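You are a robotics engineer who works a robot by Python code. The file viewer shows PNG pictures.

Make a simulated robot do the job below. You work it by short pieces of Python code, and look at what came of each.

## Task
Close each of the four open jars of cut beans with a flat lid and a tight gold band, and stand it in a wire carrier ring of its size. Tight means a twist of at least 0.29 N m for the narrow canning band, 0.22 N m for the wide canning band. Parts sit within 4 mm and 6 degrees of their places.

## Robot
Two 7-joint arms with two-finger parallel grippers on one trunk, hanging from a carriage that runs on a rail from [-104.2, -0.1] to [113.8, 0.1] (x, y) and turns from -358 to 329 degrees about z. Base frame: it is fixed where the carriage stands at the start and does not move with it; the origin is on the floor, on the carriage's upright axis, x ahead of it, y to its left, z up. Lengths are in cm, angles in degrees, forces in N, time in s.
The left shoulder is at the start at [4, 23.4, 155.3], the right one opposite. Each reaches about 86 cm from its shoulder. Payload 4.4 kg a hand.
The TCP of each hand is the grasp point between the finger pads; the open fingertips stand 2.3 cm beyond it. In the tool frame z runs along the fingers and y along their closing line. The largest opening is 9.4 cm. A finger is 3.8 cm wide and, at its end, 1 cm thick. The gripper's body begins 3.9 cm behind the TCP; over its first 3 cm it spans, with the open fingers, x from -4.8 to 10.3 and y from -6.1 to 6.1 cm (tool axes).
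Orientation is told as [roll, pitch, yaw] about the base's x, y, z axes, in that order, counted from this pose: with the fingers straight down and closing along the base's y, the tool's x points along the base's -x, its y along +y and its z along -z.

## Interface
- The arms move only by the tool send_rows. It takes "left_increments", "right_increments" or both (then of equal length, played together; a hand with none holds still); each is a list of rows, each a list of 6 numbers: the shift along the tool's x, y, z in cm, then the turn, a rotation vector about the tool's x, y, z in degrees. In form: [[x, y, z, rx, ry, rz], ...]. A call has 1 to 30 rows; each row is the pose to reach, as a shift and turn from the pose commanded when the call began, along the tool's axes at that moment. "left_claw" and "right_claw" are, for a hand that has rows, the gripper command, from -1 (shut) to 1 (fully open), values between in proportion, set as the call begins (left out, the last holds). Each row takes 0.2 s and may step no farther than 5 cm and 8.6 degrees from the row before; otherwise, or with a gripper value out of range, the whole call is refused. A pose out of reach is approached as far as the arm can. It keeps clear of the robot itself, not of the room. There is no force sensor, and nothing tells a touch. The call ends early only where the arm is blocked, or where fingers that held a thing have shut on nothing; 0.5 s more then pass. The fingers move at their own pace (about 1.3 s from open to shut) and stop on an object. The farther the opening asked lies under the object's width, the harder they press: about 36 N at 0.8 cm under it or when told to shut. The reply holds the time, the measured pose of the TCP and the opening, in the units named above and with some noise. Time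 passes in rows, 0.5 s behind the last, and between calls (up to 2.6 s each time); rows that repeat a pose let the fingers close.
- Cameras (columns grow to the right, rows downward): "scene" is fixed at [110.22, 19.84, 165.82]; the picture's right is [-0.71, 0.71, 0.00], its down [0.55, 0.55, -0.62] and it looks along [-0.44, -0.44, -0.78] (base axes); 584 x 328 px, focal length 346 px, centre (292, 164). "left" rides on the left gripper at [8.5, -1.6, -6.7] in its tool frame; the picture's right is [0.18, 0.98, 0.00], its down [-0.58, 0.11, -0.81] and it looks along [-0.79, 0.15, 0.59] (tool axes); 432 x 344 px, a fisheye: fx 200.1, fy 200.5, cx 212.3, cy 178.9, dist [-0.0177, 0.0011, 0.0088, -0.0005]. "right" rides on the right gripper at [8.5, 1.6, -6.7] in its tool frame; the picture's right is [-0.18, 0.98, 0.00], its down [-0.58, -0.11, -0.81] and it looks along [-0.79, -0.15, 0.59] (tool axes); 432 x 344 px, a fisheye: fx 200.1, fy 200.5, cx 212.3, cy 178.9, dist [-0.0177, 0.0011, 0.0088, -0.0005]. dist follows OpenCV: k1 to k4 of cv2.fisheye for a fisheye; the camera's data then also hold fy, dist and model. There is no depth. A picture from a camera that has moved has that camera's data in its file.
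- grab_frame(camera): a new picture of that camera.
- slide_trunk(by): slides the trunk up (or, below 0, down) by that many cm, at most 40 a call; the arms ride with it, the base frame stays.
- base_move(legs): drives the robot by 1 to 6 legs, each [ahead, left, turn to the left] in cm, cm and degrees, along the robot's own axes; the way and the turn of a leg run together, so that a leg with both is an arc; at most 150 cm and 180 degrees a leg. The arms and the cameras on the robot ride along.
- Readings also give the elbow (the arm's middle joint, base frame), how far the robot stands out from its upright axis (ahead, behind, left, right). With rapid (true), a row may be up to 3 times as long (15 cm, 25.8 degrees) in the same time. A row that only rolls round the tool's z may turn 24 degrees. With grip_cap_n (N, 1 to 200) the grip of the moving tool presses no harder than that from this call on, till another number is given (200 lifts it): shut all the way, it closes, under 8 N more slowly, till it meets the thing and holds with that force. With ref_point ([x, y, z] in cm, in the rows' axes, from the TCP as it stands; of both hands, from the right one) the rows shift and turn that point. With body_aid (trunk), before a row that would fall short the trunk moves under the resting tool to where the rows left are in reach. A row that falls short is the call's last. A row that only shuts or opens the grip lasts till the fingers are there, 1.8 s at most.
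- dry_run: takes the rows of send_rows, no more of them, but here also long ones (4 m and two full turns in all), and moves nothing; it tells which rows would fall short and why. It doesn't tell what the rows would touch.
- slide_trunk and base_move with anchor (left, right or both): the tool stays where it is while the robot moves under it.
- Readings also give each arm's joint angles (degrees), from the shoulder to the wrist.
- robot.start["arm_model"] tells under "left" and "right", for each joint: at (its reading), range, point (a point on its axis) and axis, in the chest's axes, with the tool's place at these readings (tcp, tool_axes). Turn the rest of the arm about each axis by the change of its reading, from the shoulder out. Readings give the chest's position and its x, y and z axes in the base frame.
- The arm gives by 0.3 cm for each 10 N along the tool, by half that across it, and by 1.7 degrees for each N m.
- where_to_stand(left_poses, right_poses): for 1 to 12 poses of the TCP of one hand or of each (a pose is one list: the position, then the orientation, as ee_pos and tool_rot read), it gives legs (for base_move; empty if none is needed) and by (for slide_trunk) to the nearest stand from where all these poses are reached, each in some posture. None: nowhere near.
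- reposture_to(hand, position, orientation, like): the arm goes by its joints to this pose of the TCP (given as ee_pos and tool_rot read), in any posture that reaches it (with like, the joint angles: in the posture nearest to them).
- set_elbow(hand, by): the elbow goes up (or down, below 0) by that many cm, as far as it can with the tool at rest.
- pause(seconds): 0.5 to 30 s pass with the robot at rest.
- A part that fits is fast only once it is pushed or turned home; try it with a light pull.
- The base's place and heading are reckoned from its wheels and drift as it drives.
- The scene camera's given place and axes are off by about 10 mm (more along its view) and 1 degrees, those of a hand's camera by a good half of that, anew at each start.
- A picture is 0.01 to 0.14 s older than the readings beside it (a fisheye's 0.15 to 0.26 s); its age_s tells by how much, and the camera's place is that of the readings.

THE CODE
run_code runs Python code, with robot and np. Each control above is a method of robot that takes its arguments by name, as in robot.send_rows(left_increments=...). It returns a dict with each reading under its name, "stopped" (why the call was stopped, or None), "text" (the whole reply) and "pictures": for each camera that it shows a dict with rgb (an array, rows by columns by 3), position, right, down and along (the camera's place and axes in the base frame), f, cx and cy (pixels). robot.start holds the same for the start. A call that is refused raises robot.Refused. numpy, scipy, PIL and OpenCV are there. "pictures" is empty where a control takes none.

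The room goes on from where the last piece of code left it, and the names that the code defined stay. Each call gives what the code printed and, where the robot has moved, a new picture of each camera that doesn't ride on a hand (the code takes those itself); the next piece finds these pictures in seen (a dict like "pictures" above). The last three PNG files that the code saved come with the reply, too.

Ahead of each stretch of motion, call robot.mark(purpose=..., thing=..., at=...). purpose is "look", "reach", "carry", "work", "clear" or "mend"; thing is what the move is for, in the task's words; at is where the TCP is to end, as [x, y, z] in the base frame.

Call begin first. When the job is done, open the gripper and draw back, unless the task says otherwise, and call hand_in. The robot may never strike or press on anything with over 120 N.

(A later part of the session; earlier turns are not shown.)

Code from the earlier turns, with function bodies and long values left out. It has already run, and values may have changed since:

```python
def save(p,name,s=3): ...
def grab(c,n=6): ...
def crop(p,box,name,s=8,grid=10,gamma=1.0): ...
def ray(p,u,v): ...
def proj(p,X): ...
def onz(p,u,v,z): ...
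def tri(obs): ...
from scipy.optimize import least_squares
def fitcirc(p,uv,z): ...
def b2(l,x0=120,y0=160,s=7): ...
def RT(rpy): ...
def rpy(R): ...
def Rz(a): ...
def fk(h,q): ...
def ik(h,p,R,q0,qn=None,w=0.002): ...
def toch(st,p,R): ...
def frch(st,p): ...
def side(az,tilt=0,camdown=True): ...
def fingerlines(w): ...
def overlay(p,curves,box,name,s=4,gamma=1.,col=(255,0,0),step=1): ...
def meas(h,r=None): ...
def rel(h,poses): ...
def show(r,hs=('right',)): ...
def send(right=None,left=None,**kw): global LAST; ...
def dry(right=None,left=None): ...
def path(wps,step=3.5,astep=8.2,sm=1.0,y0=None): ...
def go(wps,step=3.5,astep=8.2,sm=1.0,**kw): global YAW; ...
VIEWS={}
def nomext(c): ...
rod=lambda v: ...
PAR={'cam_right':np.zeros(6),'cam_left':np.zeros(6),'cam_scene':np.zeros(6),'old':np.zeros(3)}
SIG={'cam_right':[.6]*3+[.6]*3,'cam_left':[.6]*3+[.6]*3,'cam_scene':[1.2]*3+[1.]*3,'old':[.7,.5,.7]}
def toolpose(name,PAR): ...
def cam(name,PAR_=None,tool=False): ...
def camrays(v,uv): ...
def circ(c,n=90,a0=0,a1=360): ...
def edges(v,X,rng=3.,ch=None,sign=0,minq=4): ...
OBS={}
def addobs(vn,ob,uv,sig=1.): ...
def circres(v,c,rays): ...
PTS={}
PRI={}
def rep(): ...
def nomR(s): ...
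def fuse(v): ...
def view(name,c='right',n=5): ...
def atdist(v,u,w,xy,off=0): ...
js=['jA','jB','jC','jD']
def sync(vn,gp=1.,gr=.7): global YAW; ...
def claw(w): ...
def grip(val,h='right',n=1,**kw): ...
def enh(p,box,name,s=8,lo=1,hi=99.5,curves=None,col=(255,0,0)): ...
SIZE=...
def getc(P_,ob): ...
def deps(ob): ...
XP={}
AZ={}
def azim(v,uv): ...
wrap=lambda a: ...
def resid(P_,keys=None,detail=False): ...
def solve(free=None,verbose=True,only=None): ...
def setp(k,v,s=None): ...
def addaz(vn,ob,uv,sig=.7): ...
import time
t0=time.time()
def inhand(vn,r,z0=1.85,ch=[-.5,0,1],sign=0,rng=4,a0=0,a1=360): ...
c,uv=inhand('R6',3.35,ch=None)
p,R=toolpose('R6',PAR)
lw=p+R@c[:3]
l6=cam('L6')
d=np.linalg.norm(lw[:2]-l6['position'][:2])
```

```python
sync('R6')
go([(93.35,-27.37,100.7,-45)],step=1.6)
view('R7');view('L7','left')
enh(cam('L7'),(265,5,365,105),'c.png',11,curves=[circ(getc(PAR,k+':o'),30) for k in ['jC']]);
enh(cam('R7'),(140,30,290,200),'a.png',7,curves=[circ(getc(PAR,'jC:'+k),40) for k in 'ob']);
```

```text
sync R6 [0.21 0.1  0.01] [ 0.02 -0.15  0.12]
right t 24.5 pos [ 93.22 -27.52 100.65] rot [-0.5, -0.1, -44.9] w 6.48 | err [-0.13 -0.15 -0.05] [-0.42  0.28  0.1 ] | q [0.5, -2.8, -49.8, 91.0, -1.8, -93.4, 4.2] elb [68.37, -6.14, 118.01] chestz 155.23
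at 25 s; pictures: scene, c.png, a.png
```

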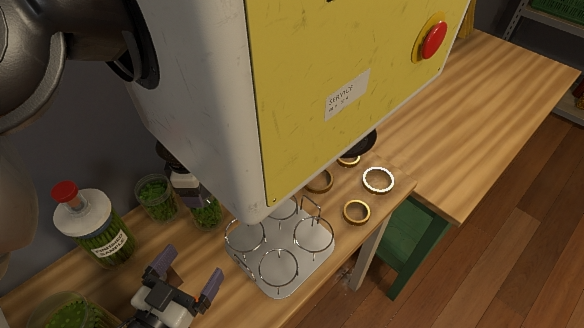

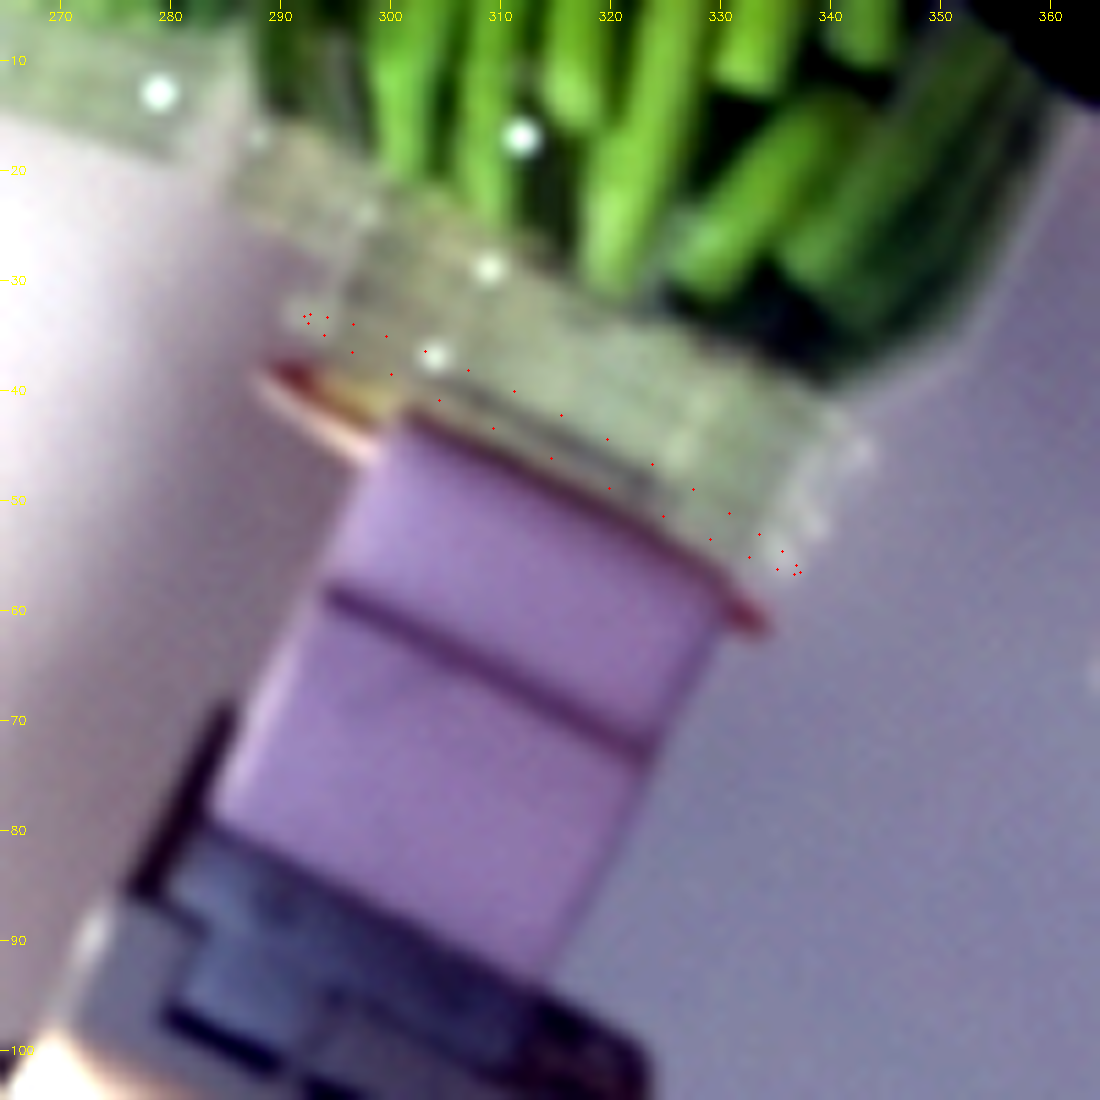

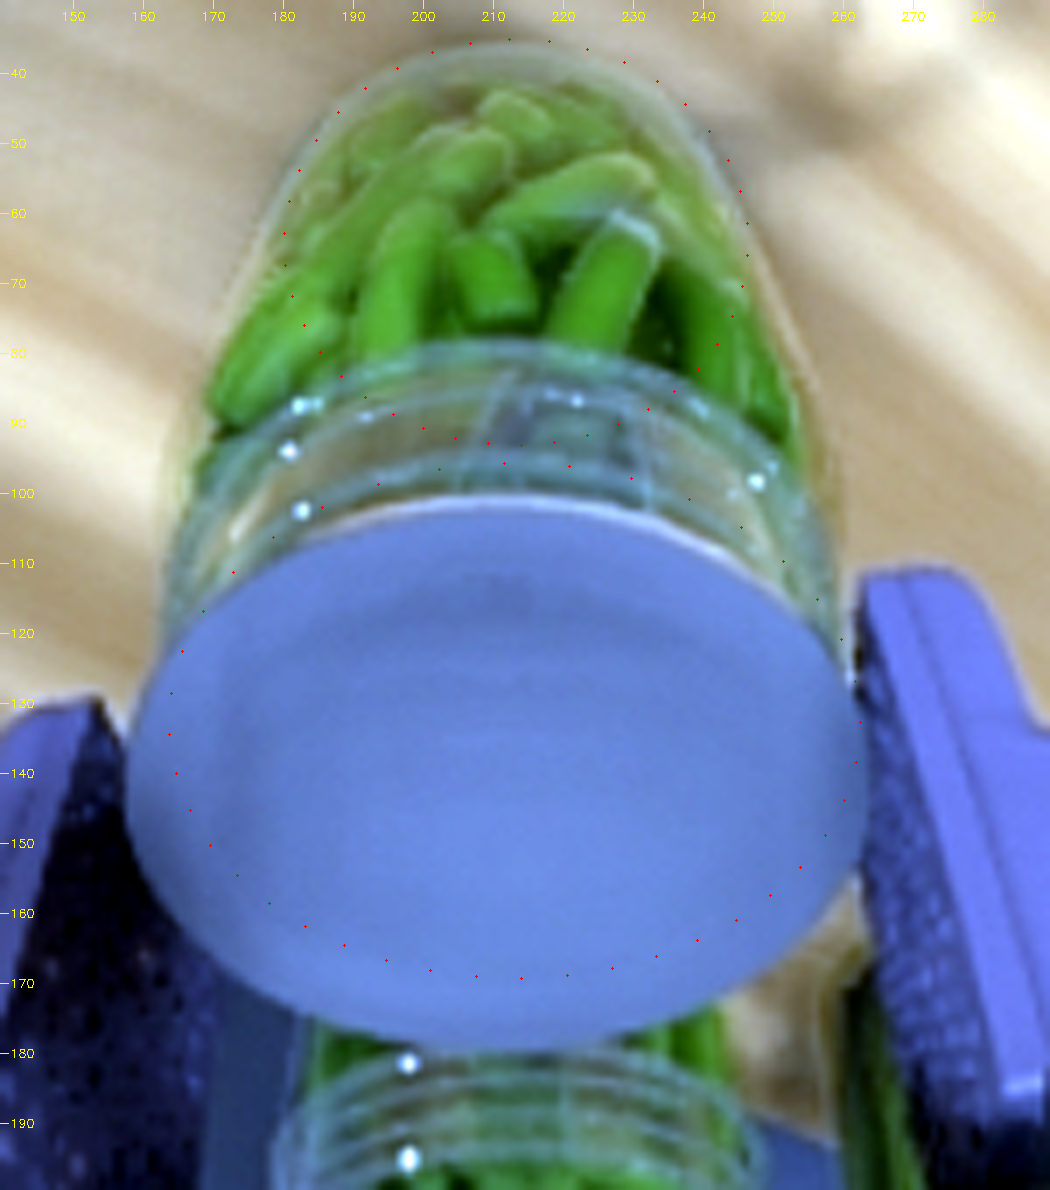

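```python
def azoff(v,a,b,xy):
    d=np.linalg.norm(np.array(xy)[:2]-v['position'][:2]);A=np.mean([azim(v,u) for u in a]);B=np.mean([azim(v,u) for u in b])
    return (A-B)*d*np.array([-np.sin(A),np.cos(A)])
print('lid-jar',azoff(cam('L7'),[(287.6,38.5),(334.8,62)],[(290.2,33),(340,52)],PAR['jC']),azoff(cam('R7'),[(157.2,143),(264,141)],[(162.3,105),(259.5,105)],PAR['jC']))
go([(93.37,-27.39,100.12,-45)],step=.5,sm=0)
view('L8a','left')
robot.mark(purpose='clear',thing='narrow flat lid',at=[93.37,-27.39,100.12])
grip(claw(8.6))
view('R8');view('L8','left')
enh(cam('L8a'),(265,5,365,105),'b.png',8);
enh(cam('L8'),(265,5,365,105),'c.png',8);
enh(cam('R8'),(140,30,290,200),'a.png',7,curves=[circ(getc(PAR,'jC:'+k),40) for k in 'b']);
```

```text
lid-jar [-0.02  0.02] [0.03 0.02]
right t 25.2 pos [ 93.37 -27.38 100.15] rot [-0.2, 0.0, -44.9] w 6.48 | err [0.   0.01 0.03] [-0.14  0.14  0.1 ] | q [0.5, -2.9, -49.8, 89.9, -1.8, -92.5, 4.2] elb [68.57, -5.92, 118.16] chestz 155.23
right t 26.0 pos [ 93.37 -27.38 100.14] rot [-0.2, -0.1, -44.9] w 8.62 | err [0.   0.01 0.02] [-0.21  0.07  0.1 ] | q [0.5, -2.9, -49.8, 89.9, -1.8, -92.5, 4.2] elb [68.57, -5.92, 118.16] chestz 155.23
at 26 s; pictures: scene, b.png, c.png, a.png
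```

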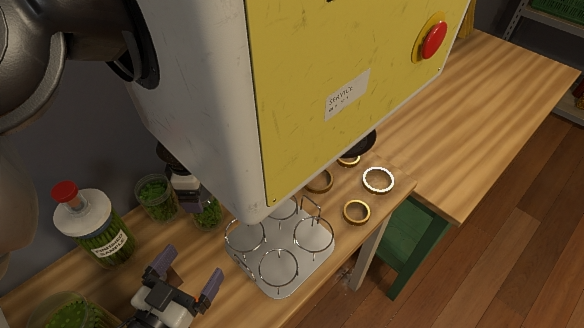

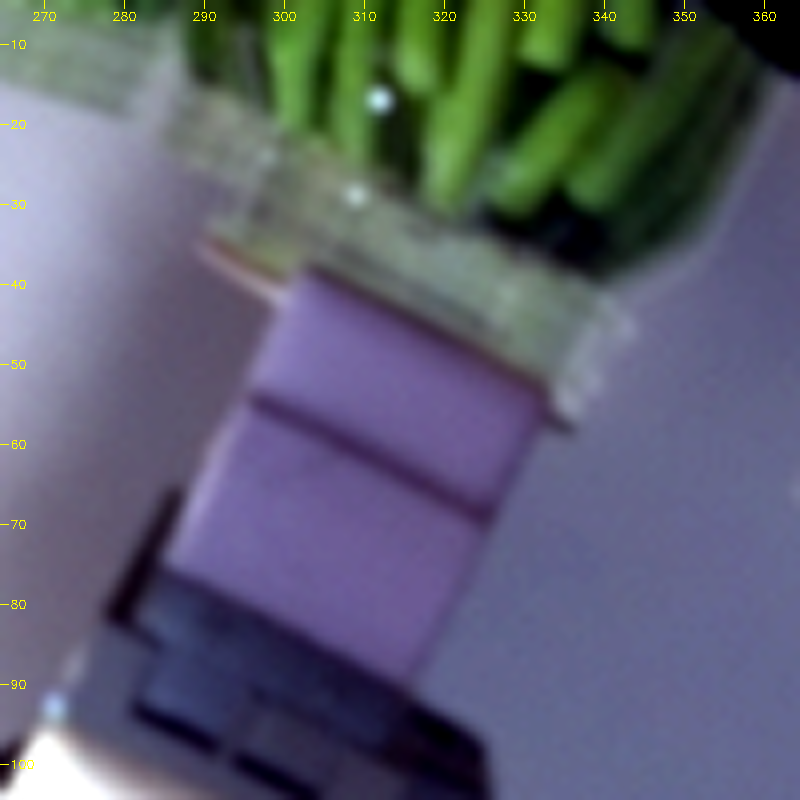

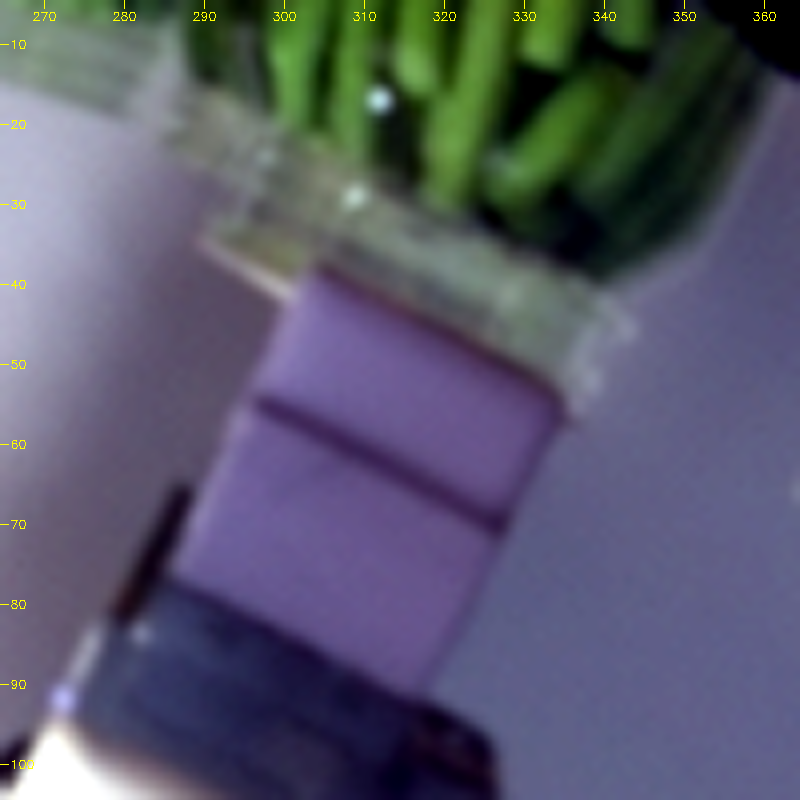

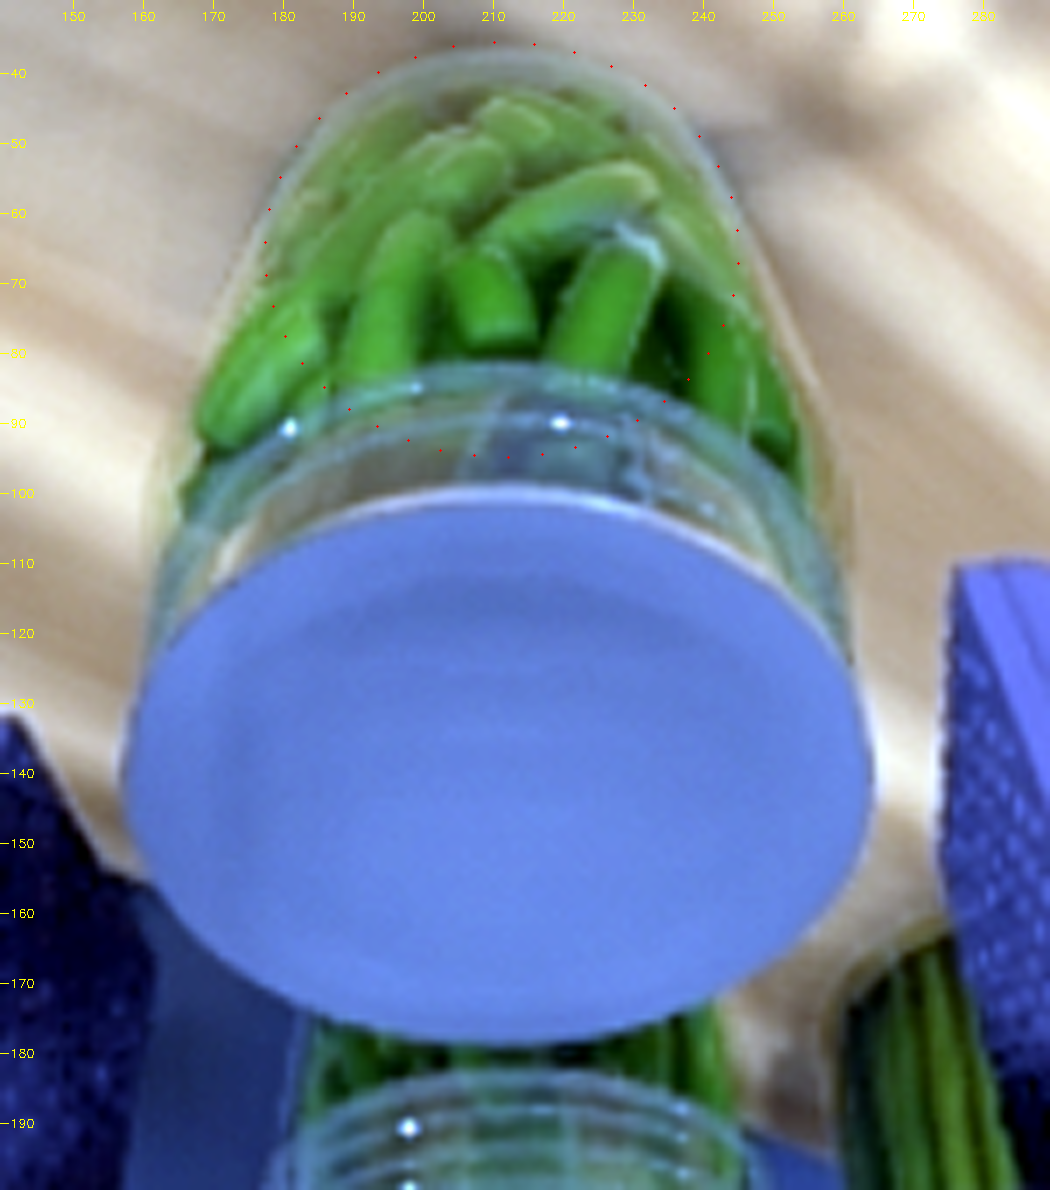

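```python
setp('bN1',[51.3,-15.0],[2,2]);setp('bW1',[52.1,-3.5],[2,2]);setp('bN2',[64.7,-1.4],[2,2]);setp('bW2',onz(cam('S0'),317,177.5,87.2)[:2],[2,2])
setp('bN:t',[87.2,3.55],[.4,.2]);setp('bW:t',[87.2,4.35],[.4,.2]);setp('bN:i',[87.2,2.85],[.4,.3]);setp('bW:i',[87.2,3.65],[.4,.3]);setp('bN:b',[85.6,3.6],[.3,.2]);setp('bW:b',[85.6,4.4],[.3,.2])
bands=['bN1','bW1','bN2','bW2']
def arc(v,c,near,half=70,n=20):
    d=v['position'][:2]-c[:2];a=np.degrees(np.arctan2(d[1],d[0]))+(0 if near else 180);return circ(c,n,a-half,a+half)
def bandobs(vn,b,rg=2.5,sig=1.5):
    v=cam(vn)
    addobs(vn,b+':t',edges(v,arc(v,getc(PAR,b+':t'),False),rg),sig)
    addobs(vn,b+':i',edges(v,circ(getc(PAR,b+':i'),36),rg),sig)
    addobs(vn,b+':b',edges(v,arc(v,getc(PAR,b+':b'),True),rg),sig)
bk=bands+[s+':'+k for s in('bN','bW') for k in 'tib']
for rg in(2.5,1.5):
    for vn,bs in(('R0',['bN1','bW1','bN2']),('R1',['bN1','bW2']),('R3',['bN1','bW2']),('R4',['bN1','bW2']),('S3',['bW1','bN2'])):
        for b in bs: bandobs(vn,b,rg if vn[0]=='R' else 1.2,2.)
    solve(bk,verbose=rg<2)
def bandcurves(v,bs): return sum([[arc(v,getc(PAR,b+':t'),False,90,30),circ(getc(PAR,b+':i'),40),arc(v,getc(PAR,b+':b'),True,90,30)] for b in bs],[])
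v=cam('R0');overlay(v,bandcurves(v,bands),(285,45,390,145),'a.png',9);
v=cam('R3');overlay(v,bandcurves(v,bands),(70,0,220,60),'b.png',9);
```

```text
bN1 [ 51.36 -14.91] +- [0.06 0.05]
bW1 [52.06 -3.39] +- [0.08 0.09]
bN2 [64.7  -1.03] +- [0.09 0.09]
bW2 [ 63.9  -15.46] +- [0.06 0.07]
bN:t [86.88  3.41] +- [0.19 0.14]
bN:i [87.08  3.09] +- [0.08 0.05]
bN:b [85.65  3.48] +- [0.17 0.09]
bW:t [87.12  4.35] +- [0.17 0.11]
bW:i [87.34  3.75] +- [0.1  0.06]
bW:b [85.83  4.41] +- [0.14 0.07]
at 26 s; pictures: a.png, b.png
```

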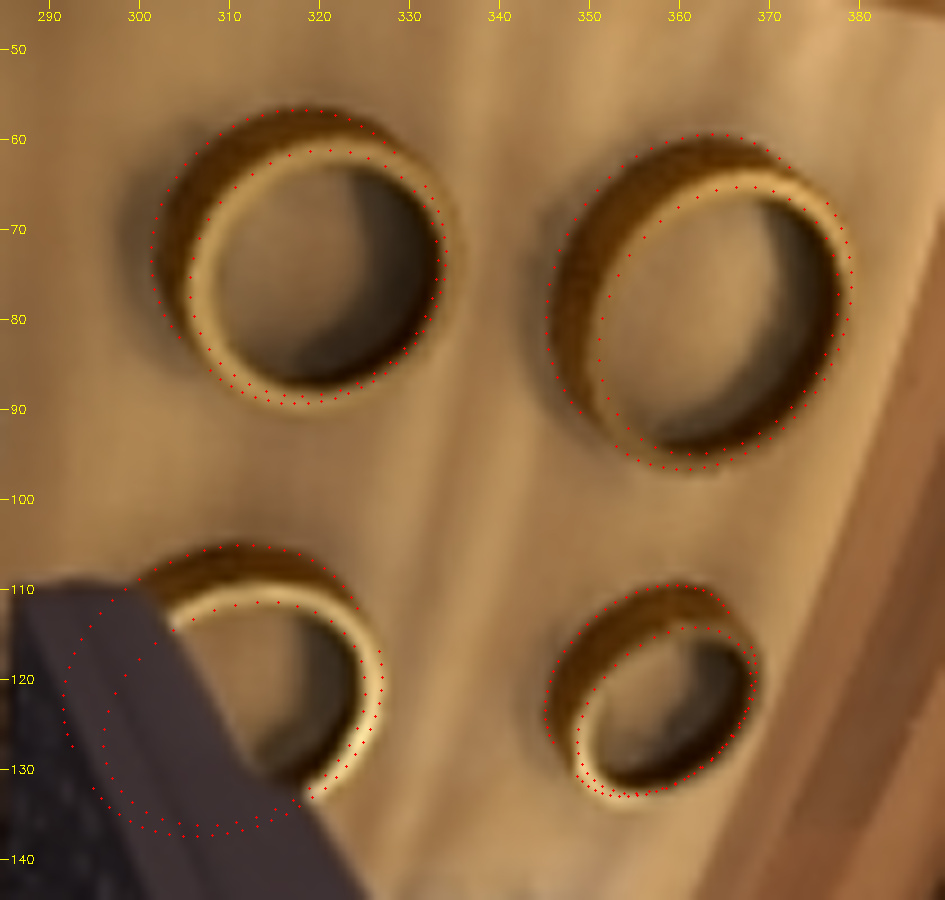

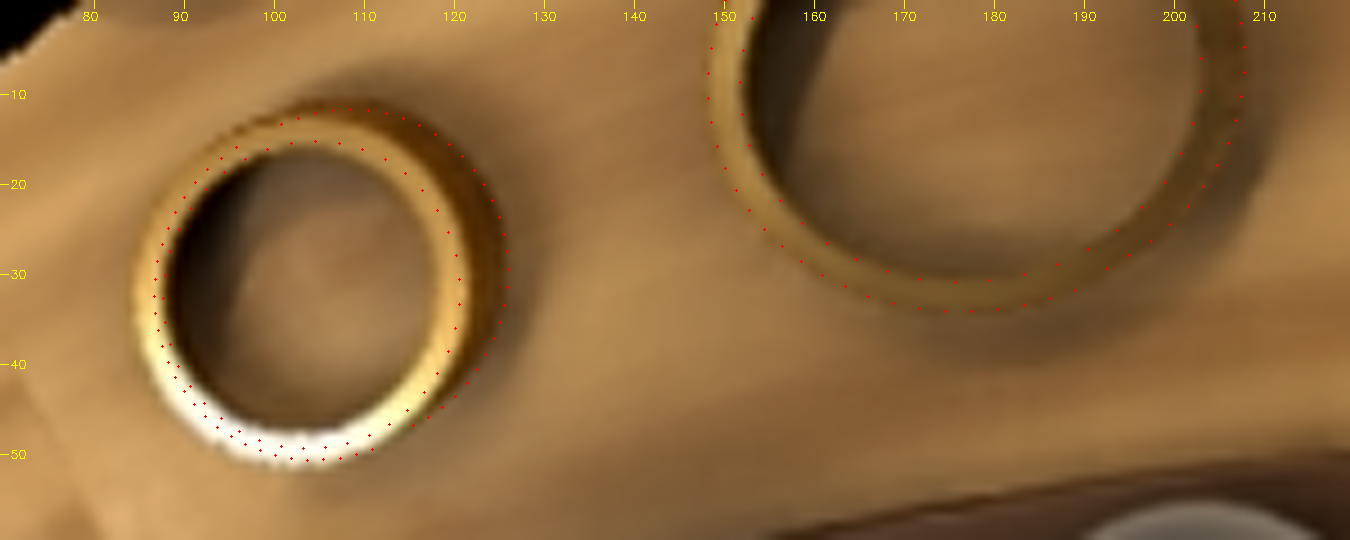

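```python
robot.mark(purpose='reach',thing='narrow gold band',at=[64.7,-1.1,88.4])
go([(93.3,-27.3,103.5,-42),(80,-15,102,-3),(64.7,-1.1,98,36),(64.7,-1.1,92.5,40)],sm=1.6)
view('R9');view('S9','scene');view('L9','left')
setp('bN:t',[87.2,3.55],[.3,.1]);setp('bN:i',[87.3,2.88],[.3,.1]);setp('bN:b',[85.7,3.6],[.3,.1])
v=cam('R9');overlay(v,bandcurves(v,bands),(0,0,432,250),'a.png',4,gamma=.8);
enh(cam('L9'),(265,5,365,105),'c.png',8);
```

```text
right t 29.6 pos [64.71 -0.99 92.34] rot [-0.2, 0.2, 40.1] w 8.62 | err [ 0.01  0.11 -0.16] [-0.28  0.02  0.1 ] | q [-11.9, 47.7, -78.7, 107.0, -4.4, -58.3, -45.9] elb [38.6, 1.71, 128.29] chestz 155.23
at 30 s; pictures: scene, a.png, c.png
```

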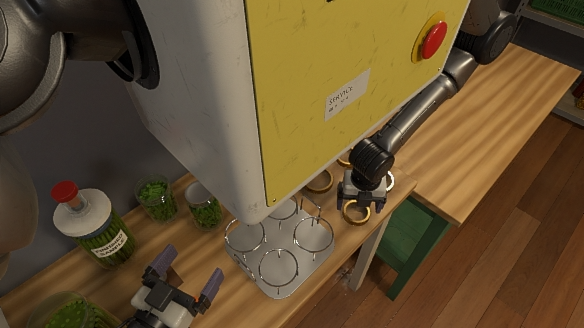

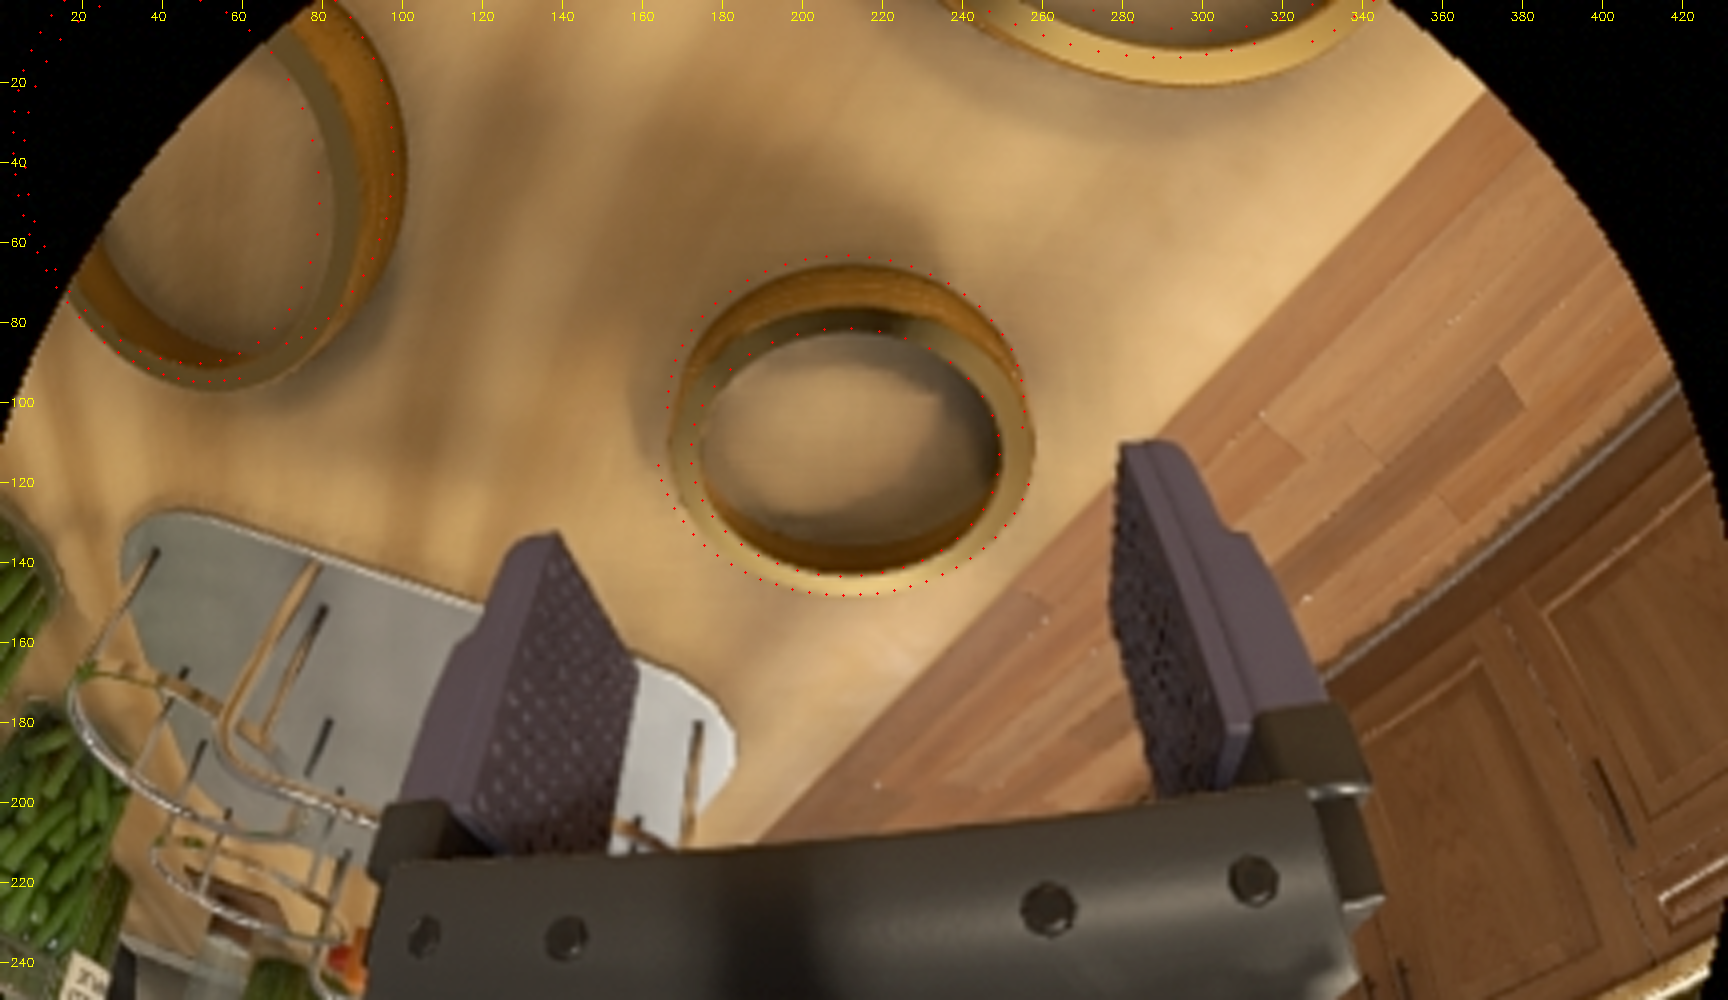

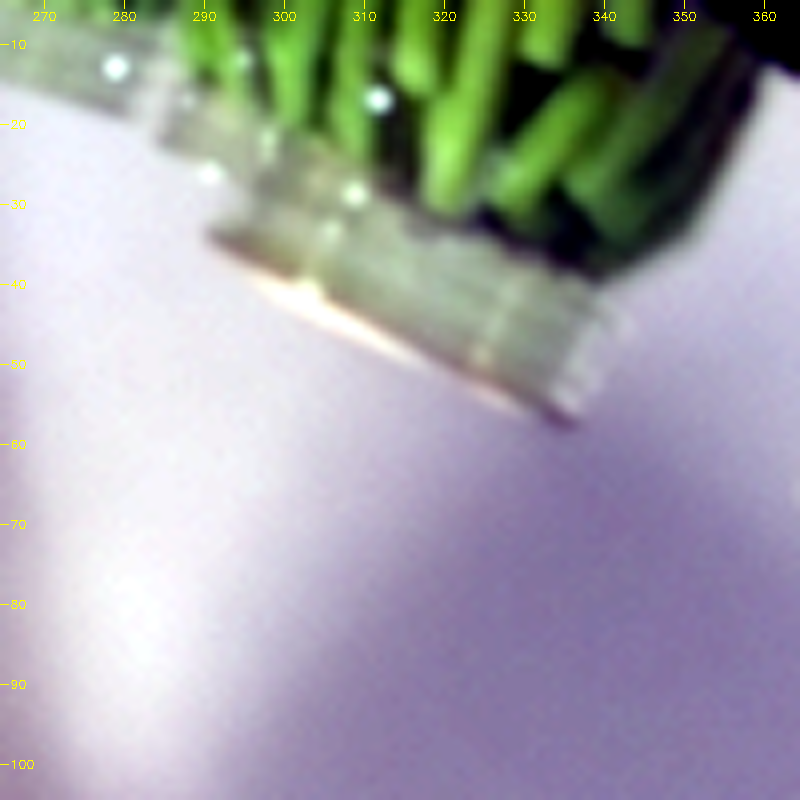

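```python
for k in [k for k in OBS if k[1][0]=='b']: del OBS[k]
def q4(l): return b2(l,0,0,4)
addobs('R9','bN2:b',q4([(690,355),(730,302),(790,270),(850,263),(920,275),(980,315),(1012,360)]))
addobs('R9','bN2:t',q4([(667,450),(690,520),(760,578),(850,597),(940,578),(1010,515),(1036,440)]))
addobs('R9','bN2:i',q4([(700,460),(740,375),(850,334),(950,365),(1003,450),(960,535),(850,573),(745,540)]))
addobs('R9','bW1:t',q4([(960,10),(1030,50),(1110,78),(1190,88),(1280,73),(1360,30)]))
addobs('R9','bW1:i',q4([(1060,15),(1130,42),(1200,49),(1270,33),(1315,8)]))
addobs('R9','bW2:b',q4([(365,25),(395,90),(408,170),(398,245),(370,300)]))
addobs('R9','bW2:t',q4([(75,310),(130,365),(210,391),(280,375)]))
solve(bk,verbose=False)
for rg in(2,1.5):
    for vn,bs in(('R0',['bN1','bW1','bN2']),('R3',['bN1','bW2']),('R4',['bN1','bW2']),('R9',['bN2','bW1','bW2'])):
        for b in bs: bandobs(vn,b,rg if vn in('R4','R9') else 1.3,2. if vn!='R9' else 1.2)
    solve(bk if rg==2 else None,verbose=rg<2)
v=cam('R9');overlay(v,bandcurves(v,bands),(0,0,360,160),'a.png',5,gamma=.8);print(PAR['v_R9'])
```

```text
cam_right [ 0.21  0.06 -0.46 -0.13 -0.44  0.02] +- [0.06 0.04 0.07 0.12 0.14 0.15]
cam_left [ 0.53  0.35  0.53 -0.39 -0.53 -0.48] +- [0.09 0.07 0.09 0.18 0.25 0.2 ]
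cam_scene [-0.34  0.78 -0.21 -0.31  0.25  0.06] +- [0.61 0.65 0.67 0.4  0.36 0.31]
old [-0.14 -0.46 -0.47] +- [0.17 0.18 0.22]
lW1 [ 53.26 -36.51  88.43   4.14] +- [0.1  0.1  0.12 0.03]
lW2 [ 64.34 -37.52  88.4    4.16] +- [0.07 0.1  0.12 0.03]
lN1 [ 54.2  -26.18  88.48   3.33] +- [0.07 0.08 0.1  0.02]
lN2 [ 65.21 -27.15  88.43   3.36] +- [0.06 0.07 0.11 0.02]
finger [1.84 0.04 2.28] +- [0.03 0.02 0.05]
matc1 [ 51.02 -22.73  86.25] +- [0.11 0.11 0.15]
matc2 [ 68.92 -24.26  86.22] +- [0.08 0.13 0.25]
jC [ 93.13 -27.18] +- [0.09 0.1 ]
jB [ 79.33 -27.28] +- [0.08 0.1 ]
jD [100.11 -37.17] +- [0.33 0.33]
jA [ 77.54 -38.25] +- [0.13 0.18]
N:o [98.36  3.16] +- [0.15 0.09]
W:o [97.5   3.98] +- [0.16 0.1 ]
N:i [98.36  2.86] +- [0.2  0.07]
W:i [97.48  3.84] +- [0.25 0.12]
N:b [85.99  3.72] +- [0.22 0.1 ]
W:b [85.8   3.68] +- [0.23 0.1 ]
bN1 [ 51.35 -14.76] +- [0.09 0.09]
bW1 [52.41 -3.12] +- [0.08 0.09]
bN2 [64.73 -0.86] +- [0.09 0.08]
bW2 [ 64.2  -15.16] +- [0.08 0.06]
bN:t [87.09  3.52] +- [0.13 0.08]
bW:t [87.05  4.3 ] +- [0.13 0.06]
bN:i [87.24  2.87] +- [0.11 0.03]
bW:i [87.11  3.69] +- [0.12 0.04]
bN:b [85.71  3.56] +- [0.14 0.05]
bW:b [85.57  4.4 ] +- [0.15 0.05]
[-0.01  0.01  0.01  0.    0.    0.  ]
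at 30 s; pictures: a.png
```

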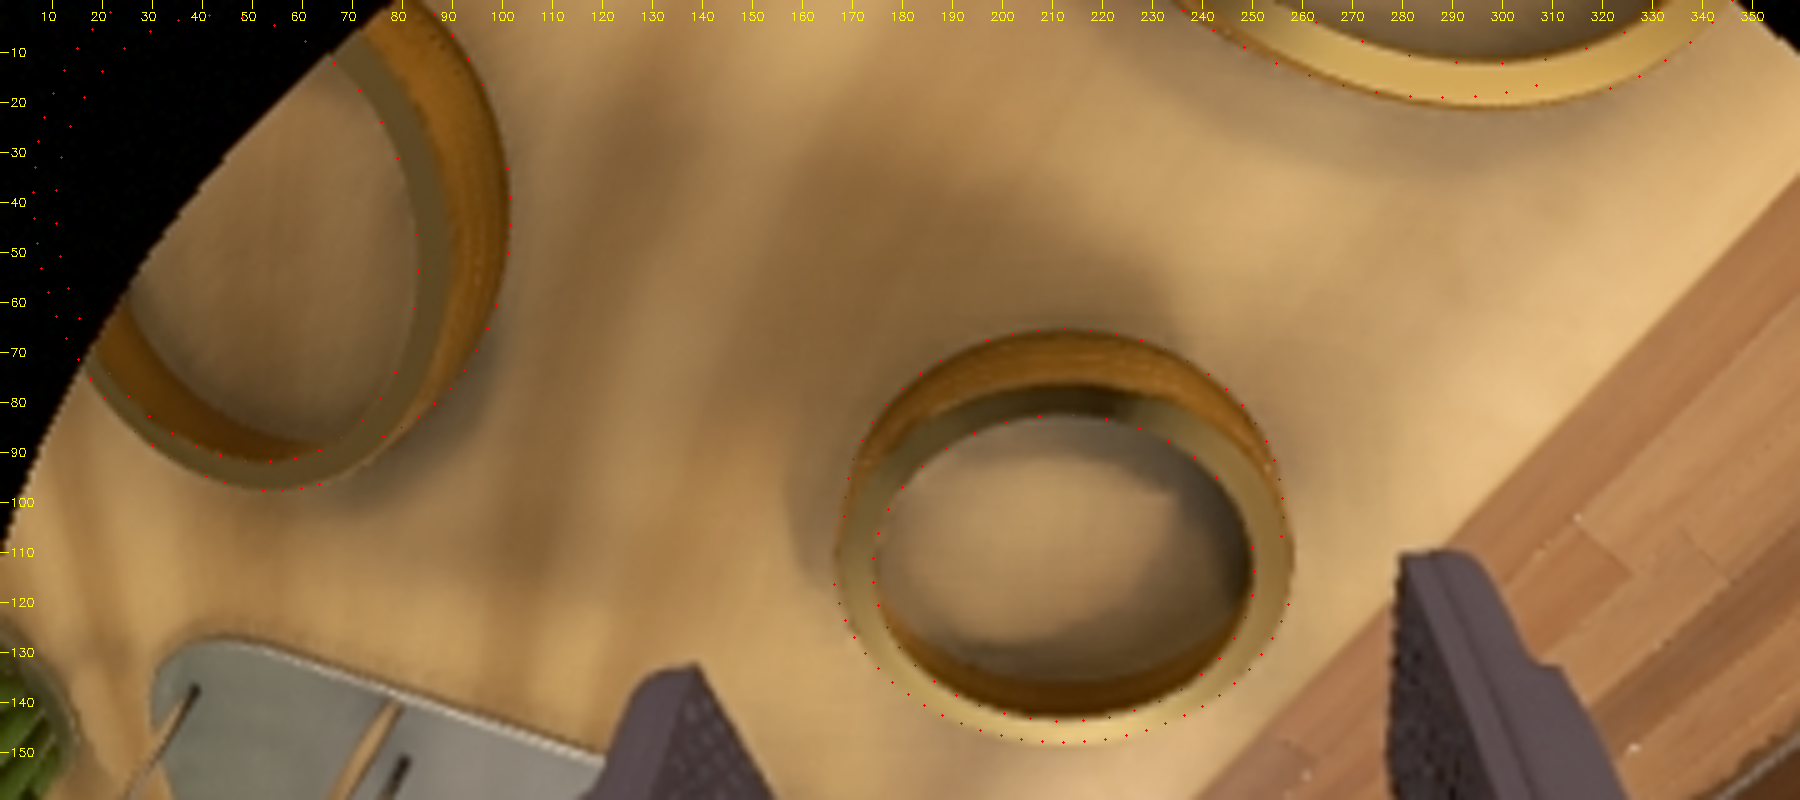

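```python
sync('R9')
go([(64.7,-0.88,88.25,40)],step=1.6)
grip(-1,grip_cap_n=20)
view('R10')
v=cam('R10');overlay(v,bandcurves(v,['bN2']),(130,70,310,200),'a.png',6,gamma=.8);
print(dry(right=path([(64.7,-0.9,97,48),(78,-13,103.5,82),(93.15,-27.2,104.5,118),(93.15,-27.2,102.3,120)],sm=1.6)))
```

```text
sync R9 [-0.01  0.17 -0.14] [-0.3  -0.04  0.13]
right t 30.7 pos [64.69 -1.05 88.37] rot [0.1, 0.2, 40.3] w 8.62 | err [-0.01 -0.17  0.12] [-0.05  0.22  0.3 ] | q [-10.8, 43.7, -78.7, 97.9, -3.7, -53.5, -46.6] elb [40.51, 1.29, 126.4] chestz 155.23
right t 32.3 pos [64.7  -1.07 88.37] rot [0.1, 0.2, 40.3] w 7.19 | err [ 0.   -0.19  0.12] [-0.05  0.22  0.3 ] | q [-10.8, 43.7, -78.7, 97.9, -3.8, -53.5, -46.6] elb [40.51, 1.29, 126.4] chestz 155.23
every row is in reach
at 32 s; pictures: scene, a.png
```

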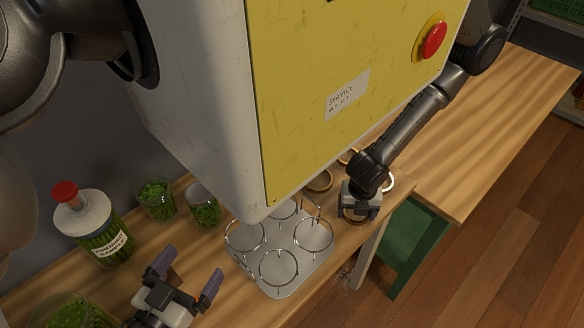

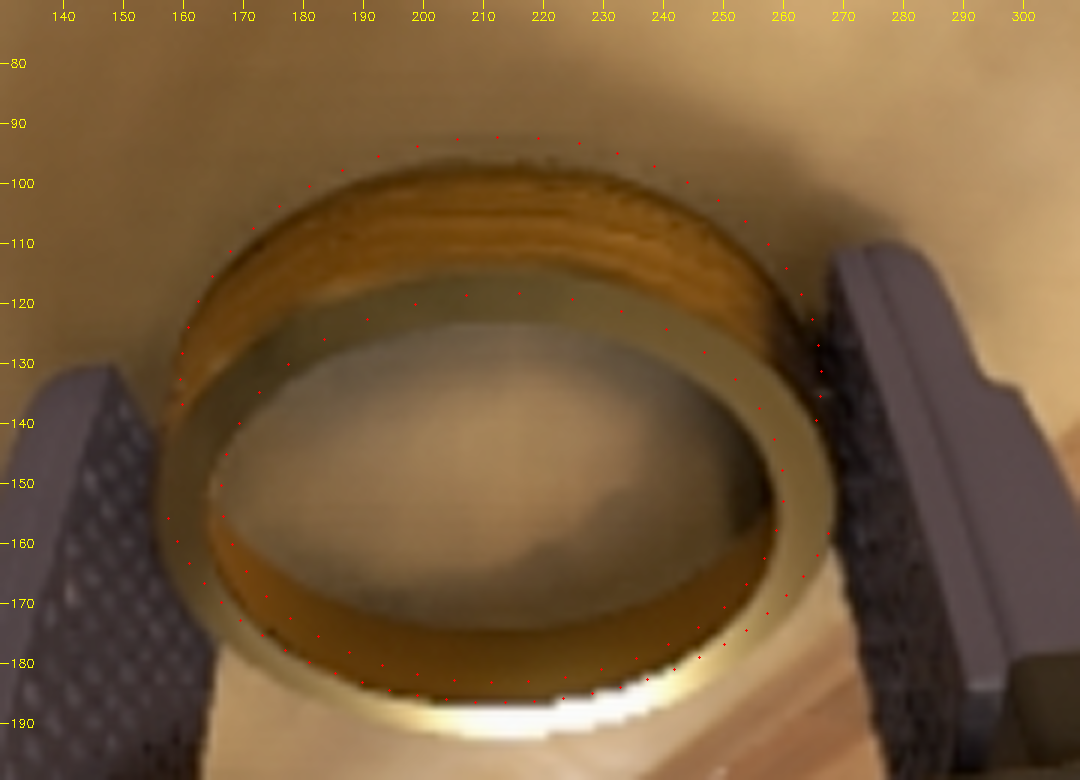

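```python
def bandinhand(vn,sz,rg=5,c0=(0,0,1.0),ri=None,draw=None):
    v=cam(vn,tool=True);ri=ri or PAR[sz+':i'][1];c=np.array([*c0,ri])
    for g in(rg,2):
        uv=edges(v,circ(c,60),g,minq=2);rays=camrays(v,uv)
        r=least_squares(lambda q:circres(v,np.r_[q,ri],rays),c[:3],loss='cauchy',f_scale=.4);c[:3]=r.x
    if draw: overlay(v,[circ(c,60)],(130,70,310,210),draw,6,gamma=.8)
    return c,np.median(np.abs(r.fun))
print(bandinhand('R10','bN',3),bandinhand('R10','bN',3,ri=2.9),bandinhand('R10','bN',3,ri=2.84))
robot.mark(purpose='carry',thing='narrow gold band',at=[93.15,-27.2,100.2])
go([(64.7,-0.9,97,48),(78,-13,103.5,82),(93.15,-27.2,104.5,118),(93.15,-27.2,102.3,120)],sm=1.6)
view('R11');view('L11','left')
print(bandinhand('R11','bN',3))
v=cam('R11');overlay(v,[circ(np.r_[PAR['jC'],98.5,3.35])],(110,30,320,210),'a.png',6,gamma=.8);
enh(cam('L11'),(265,5,365,105),'c.png',11);
```

```text
(array([-0.18, -0.02,  0.73,  2.87]), np.float64(0.2574515077165219)) (array([ 0.22, -0.02,  1.  ,  2.9 ]), np.float64(0.7882845902043276)) (array([-0.08, -0.  ,  0.67,  2.84]), np.float64(0.12711674786476912))
right t 36.1 pos [ 93.19 -27.45 102.34] rot [0.1, -0.3, 119.9] w 7.19 | err [ 0.04 -0.25  0.04] [ 0.21  0.24 -0.1 ] | q [32.4, 9.4, -89.6, 94.0, 32.6, -85.9, -123.6] elb [61.04, -23.69, 123.73] chestz 155.23
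(array([ 0.04, -0.11,  1.19,  2.87]), np.float64(0.7498728901824668))
at 36 s; pictures: scene, a.png, c.png
```

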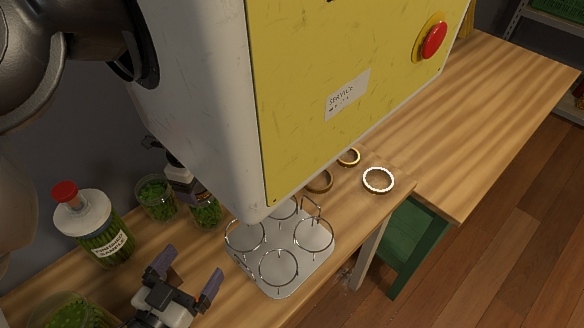

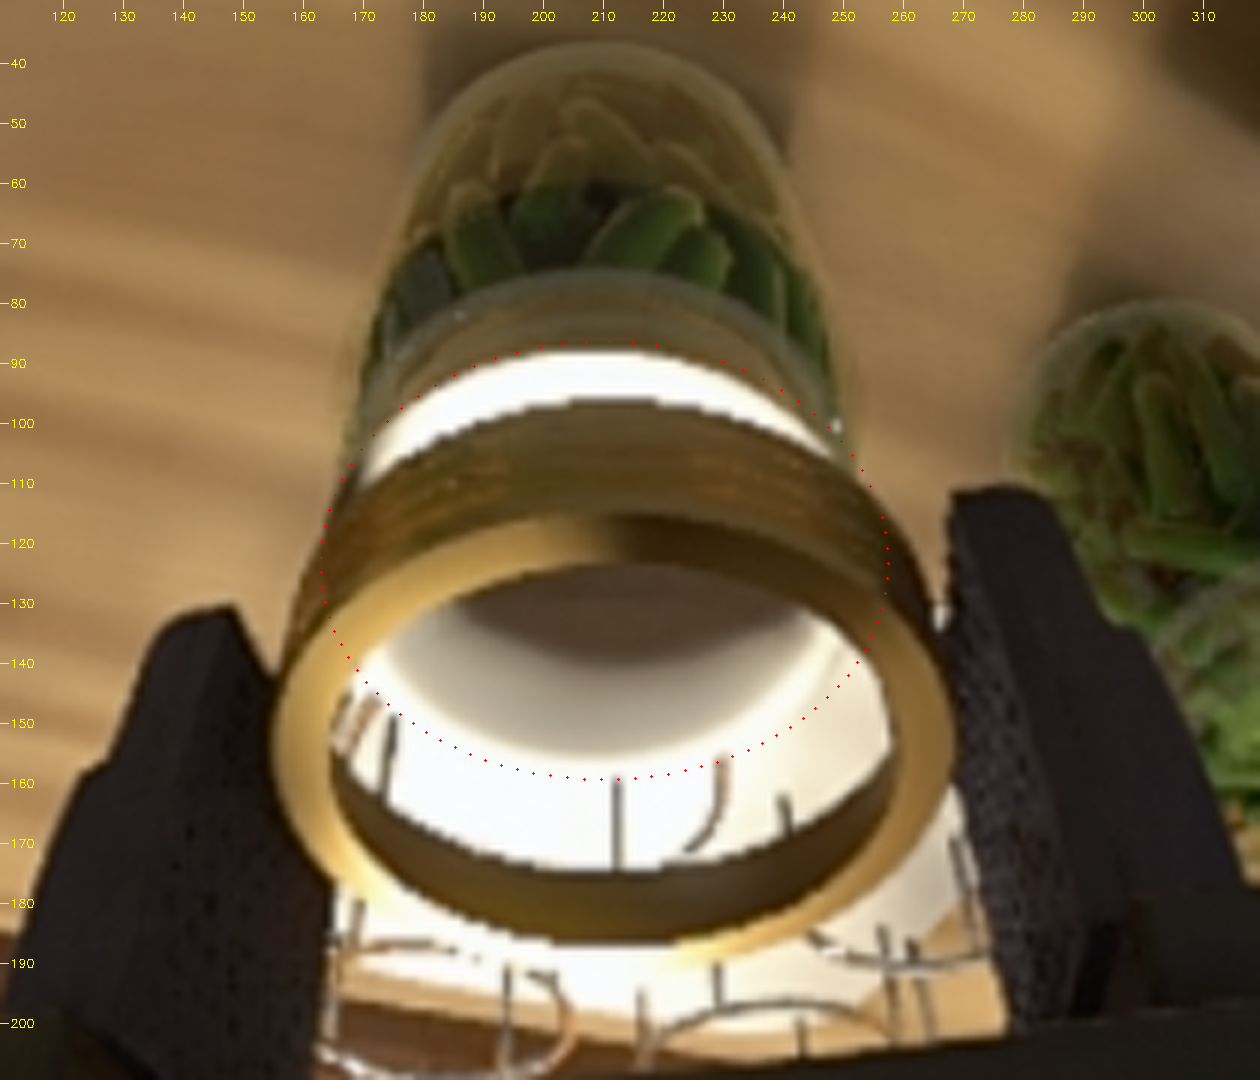

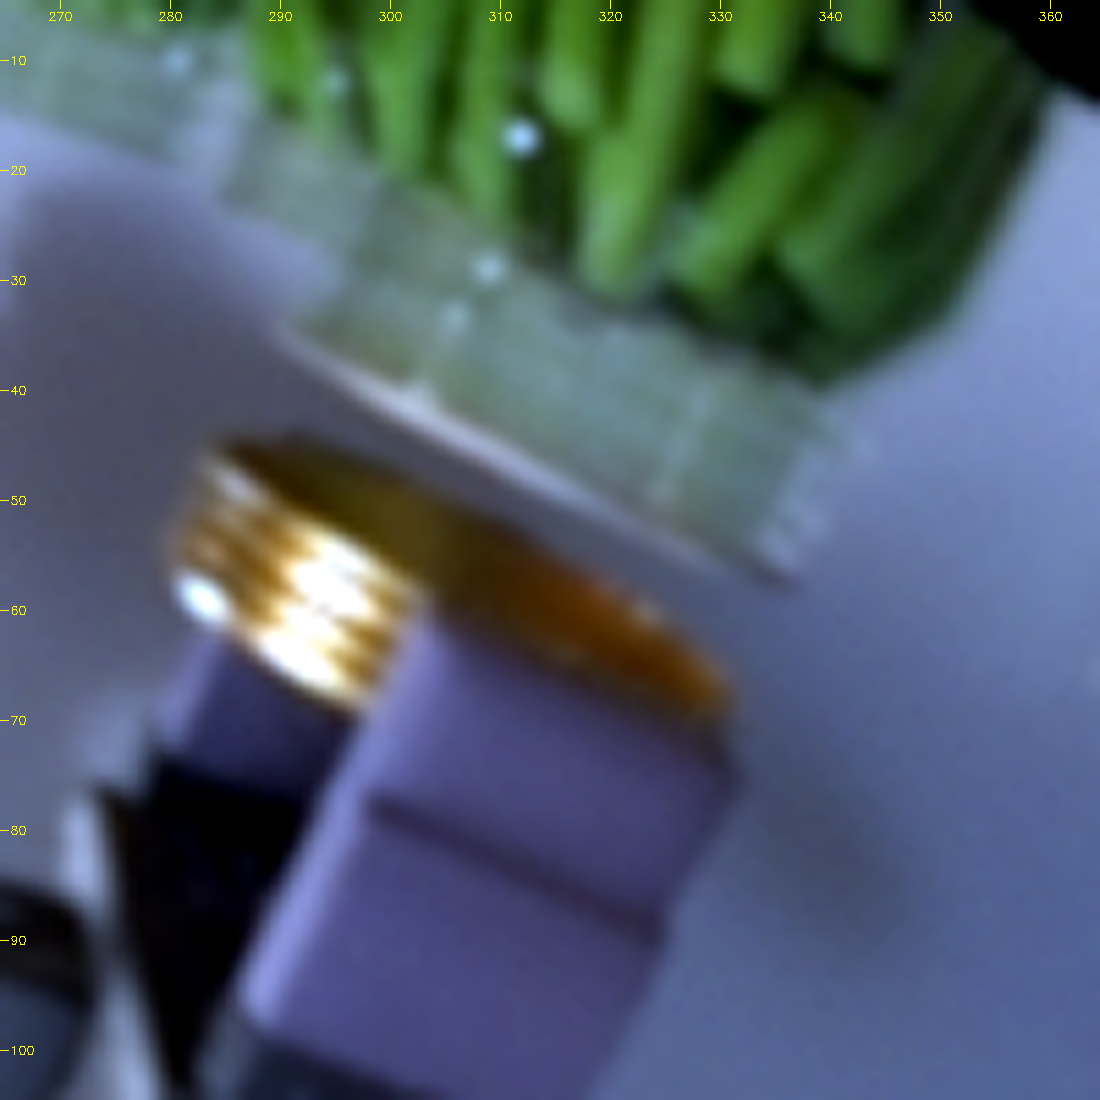

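```python
l=cam('L11');v=cam('R11')
print('band-jar L',azoff(l,[(283,45.3),(331.5,68.5)],[(289.8,34.2),(337.3,57.8)],PAR['jC']),azoff(l,[(283,45.3),(331.5,68.5)],[(290.2,33),(340,52)],PAR['jC']))
print('z band bottom',[atdist(l,*u,PAR['jC'])[2] for u in[(283,45.3),(331.5,68.5)]],'lid',[atdist(l,*u,PAR['jC'])[2] for u in[(289.8,34.2),(337.3,57.8)]])
print('band-jar R',azoff(v,[(154.8,152),(268.8,152)],[(166.5,103),(250.7,100)],PAR['jC']))
print(bandinhand('R11','bN',1.5,c0=(-.1,0,.7),ri=2.85,draw='b.png'))
uv=edges(v,arc(v,np.r_[PAR['jC'],98.55,3.3],True,55),3,sign=-1,ch=[0,0,1]);ry=camrays(v,uv)
print('lid',least_squares(lambda q:circres(v,np.r_[q,98.55,3.3],ry),PAR['jC'],loss='cauchy').x)
uv=edges(v,arc(v,getc(PAR,'jC:b'),True,65),3);ry=camrays(v,uv)
print('bottom',least_squares(lambda q:circres(v,np.r_[q,PAR['N:b']],ry),PAR['jC'],loss='cauchy').x)
p,R=toolpose('R11',PAR);print(p,p+R@[-.1,0,2.3])
enh(v,(150,30,280,130),'a.png',9,hi=80,curves=[circ(getc(PAR,'jC:b'),40)]);
```

```text
band-jar L [-0.11  0.1 ] [-0.1   0.09]
z band bottom [np.float64(100.46646049646981), np.float64(100.21749078731924)] lid [np.float64(98.62590806210736), np.float64(98.50238624741823)]
band-jar R [-0.18 -0.06]
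(array([-0.11,  0.01,  0.69,  2.85]), np.float64(0.1888927858071729))
lid [ 93.21 -27.11]
bottom [ 93.22 -27.  ]
[ 93.13 -27.38 102.31] [ 93.07 -27.29 100.01]
at 36 s; pictures: b.png, a.png
```

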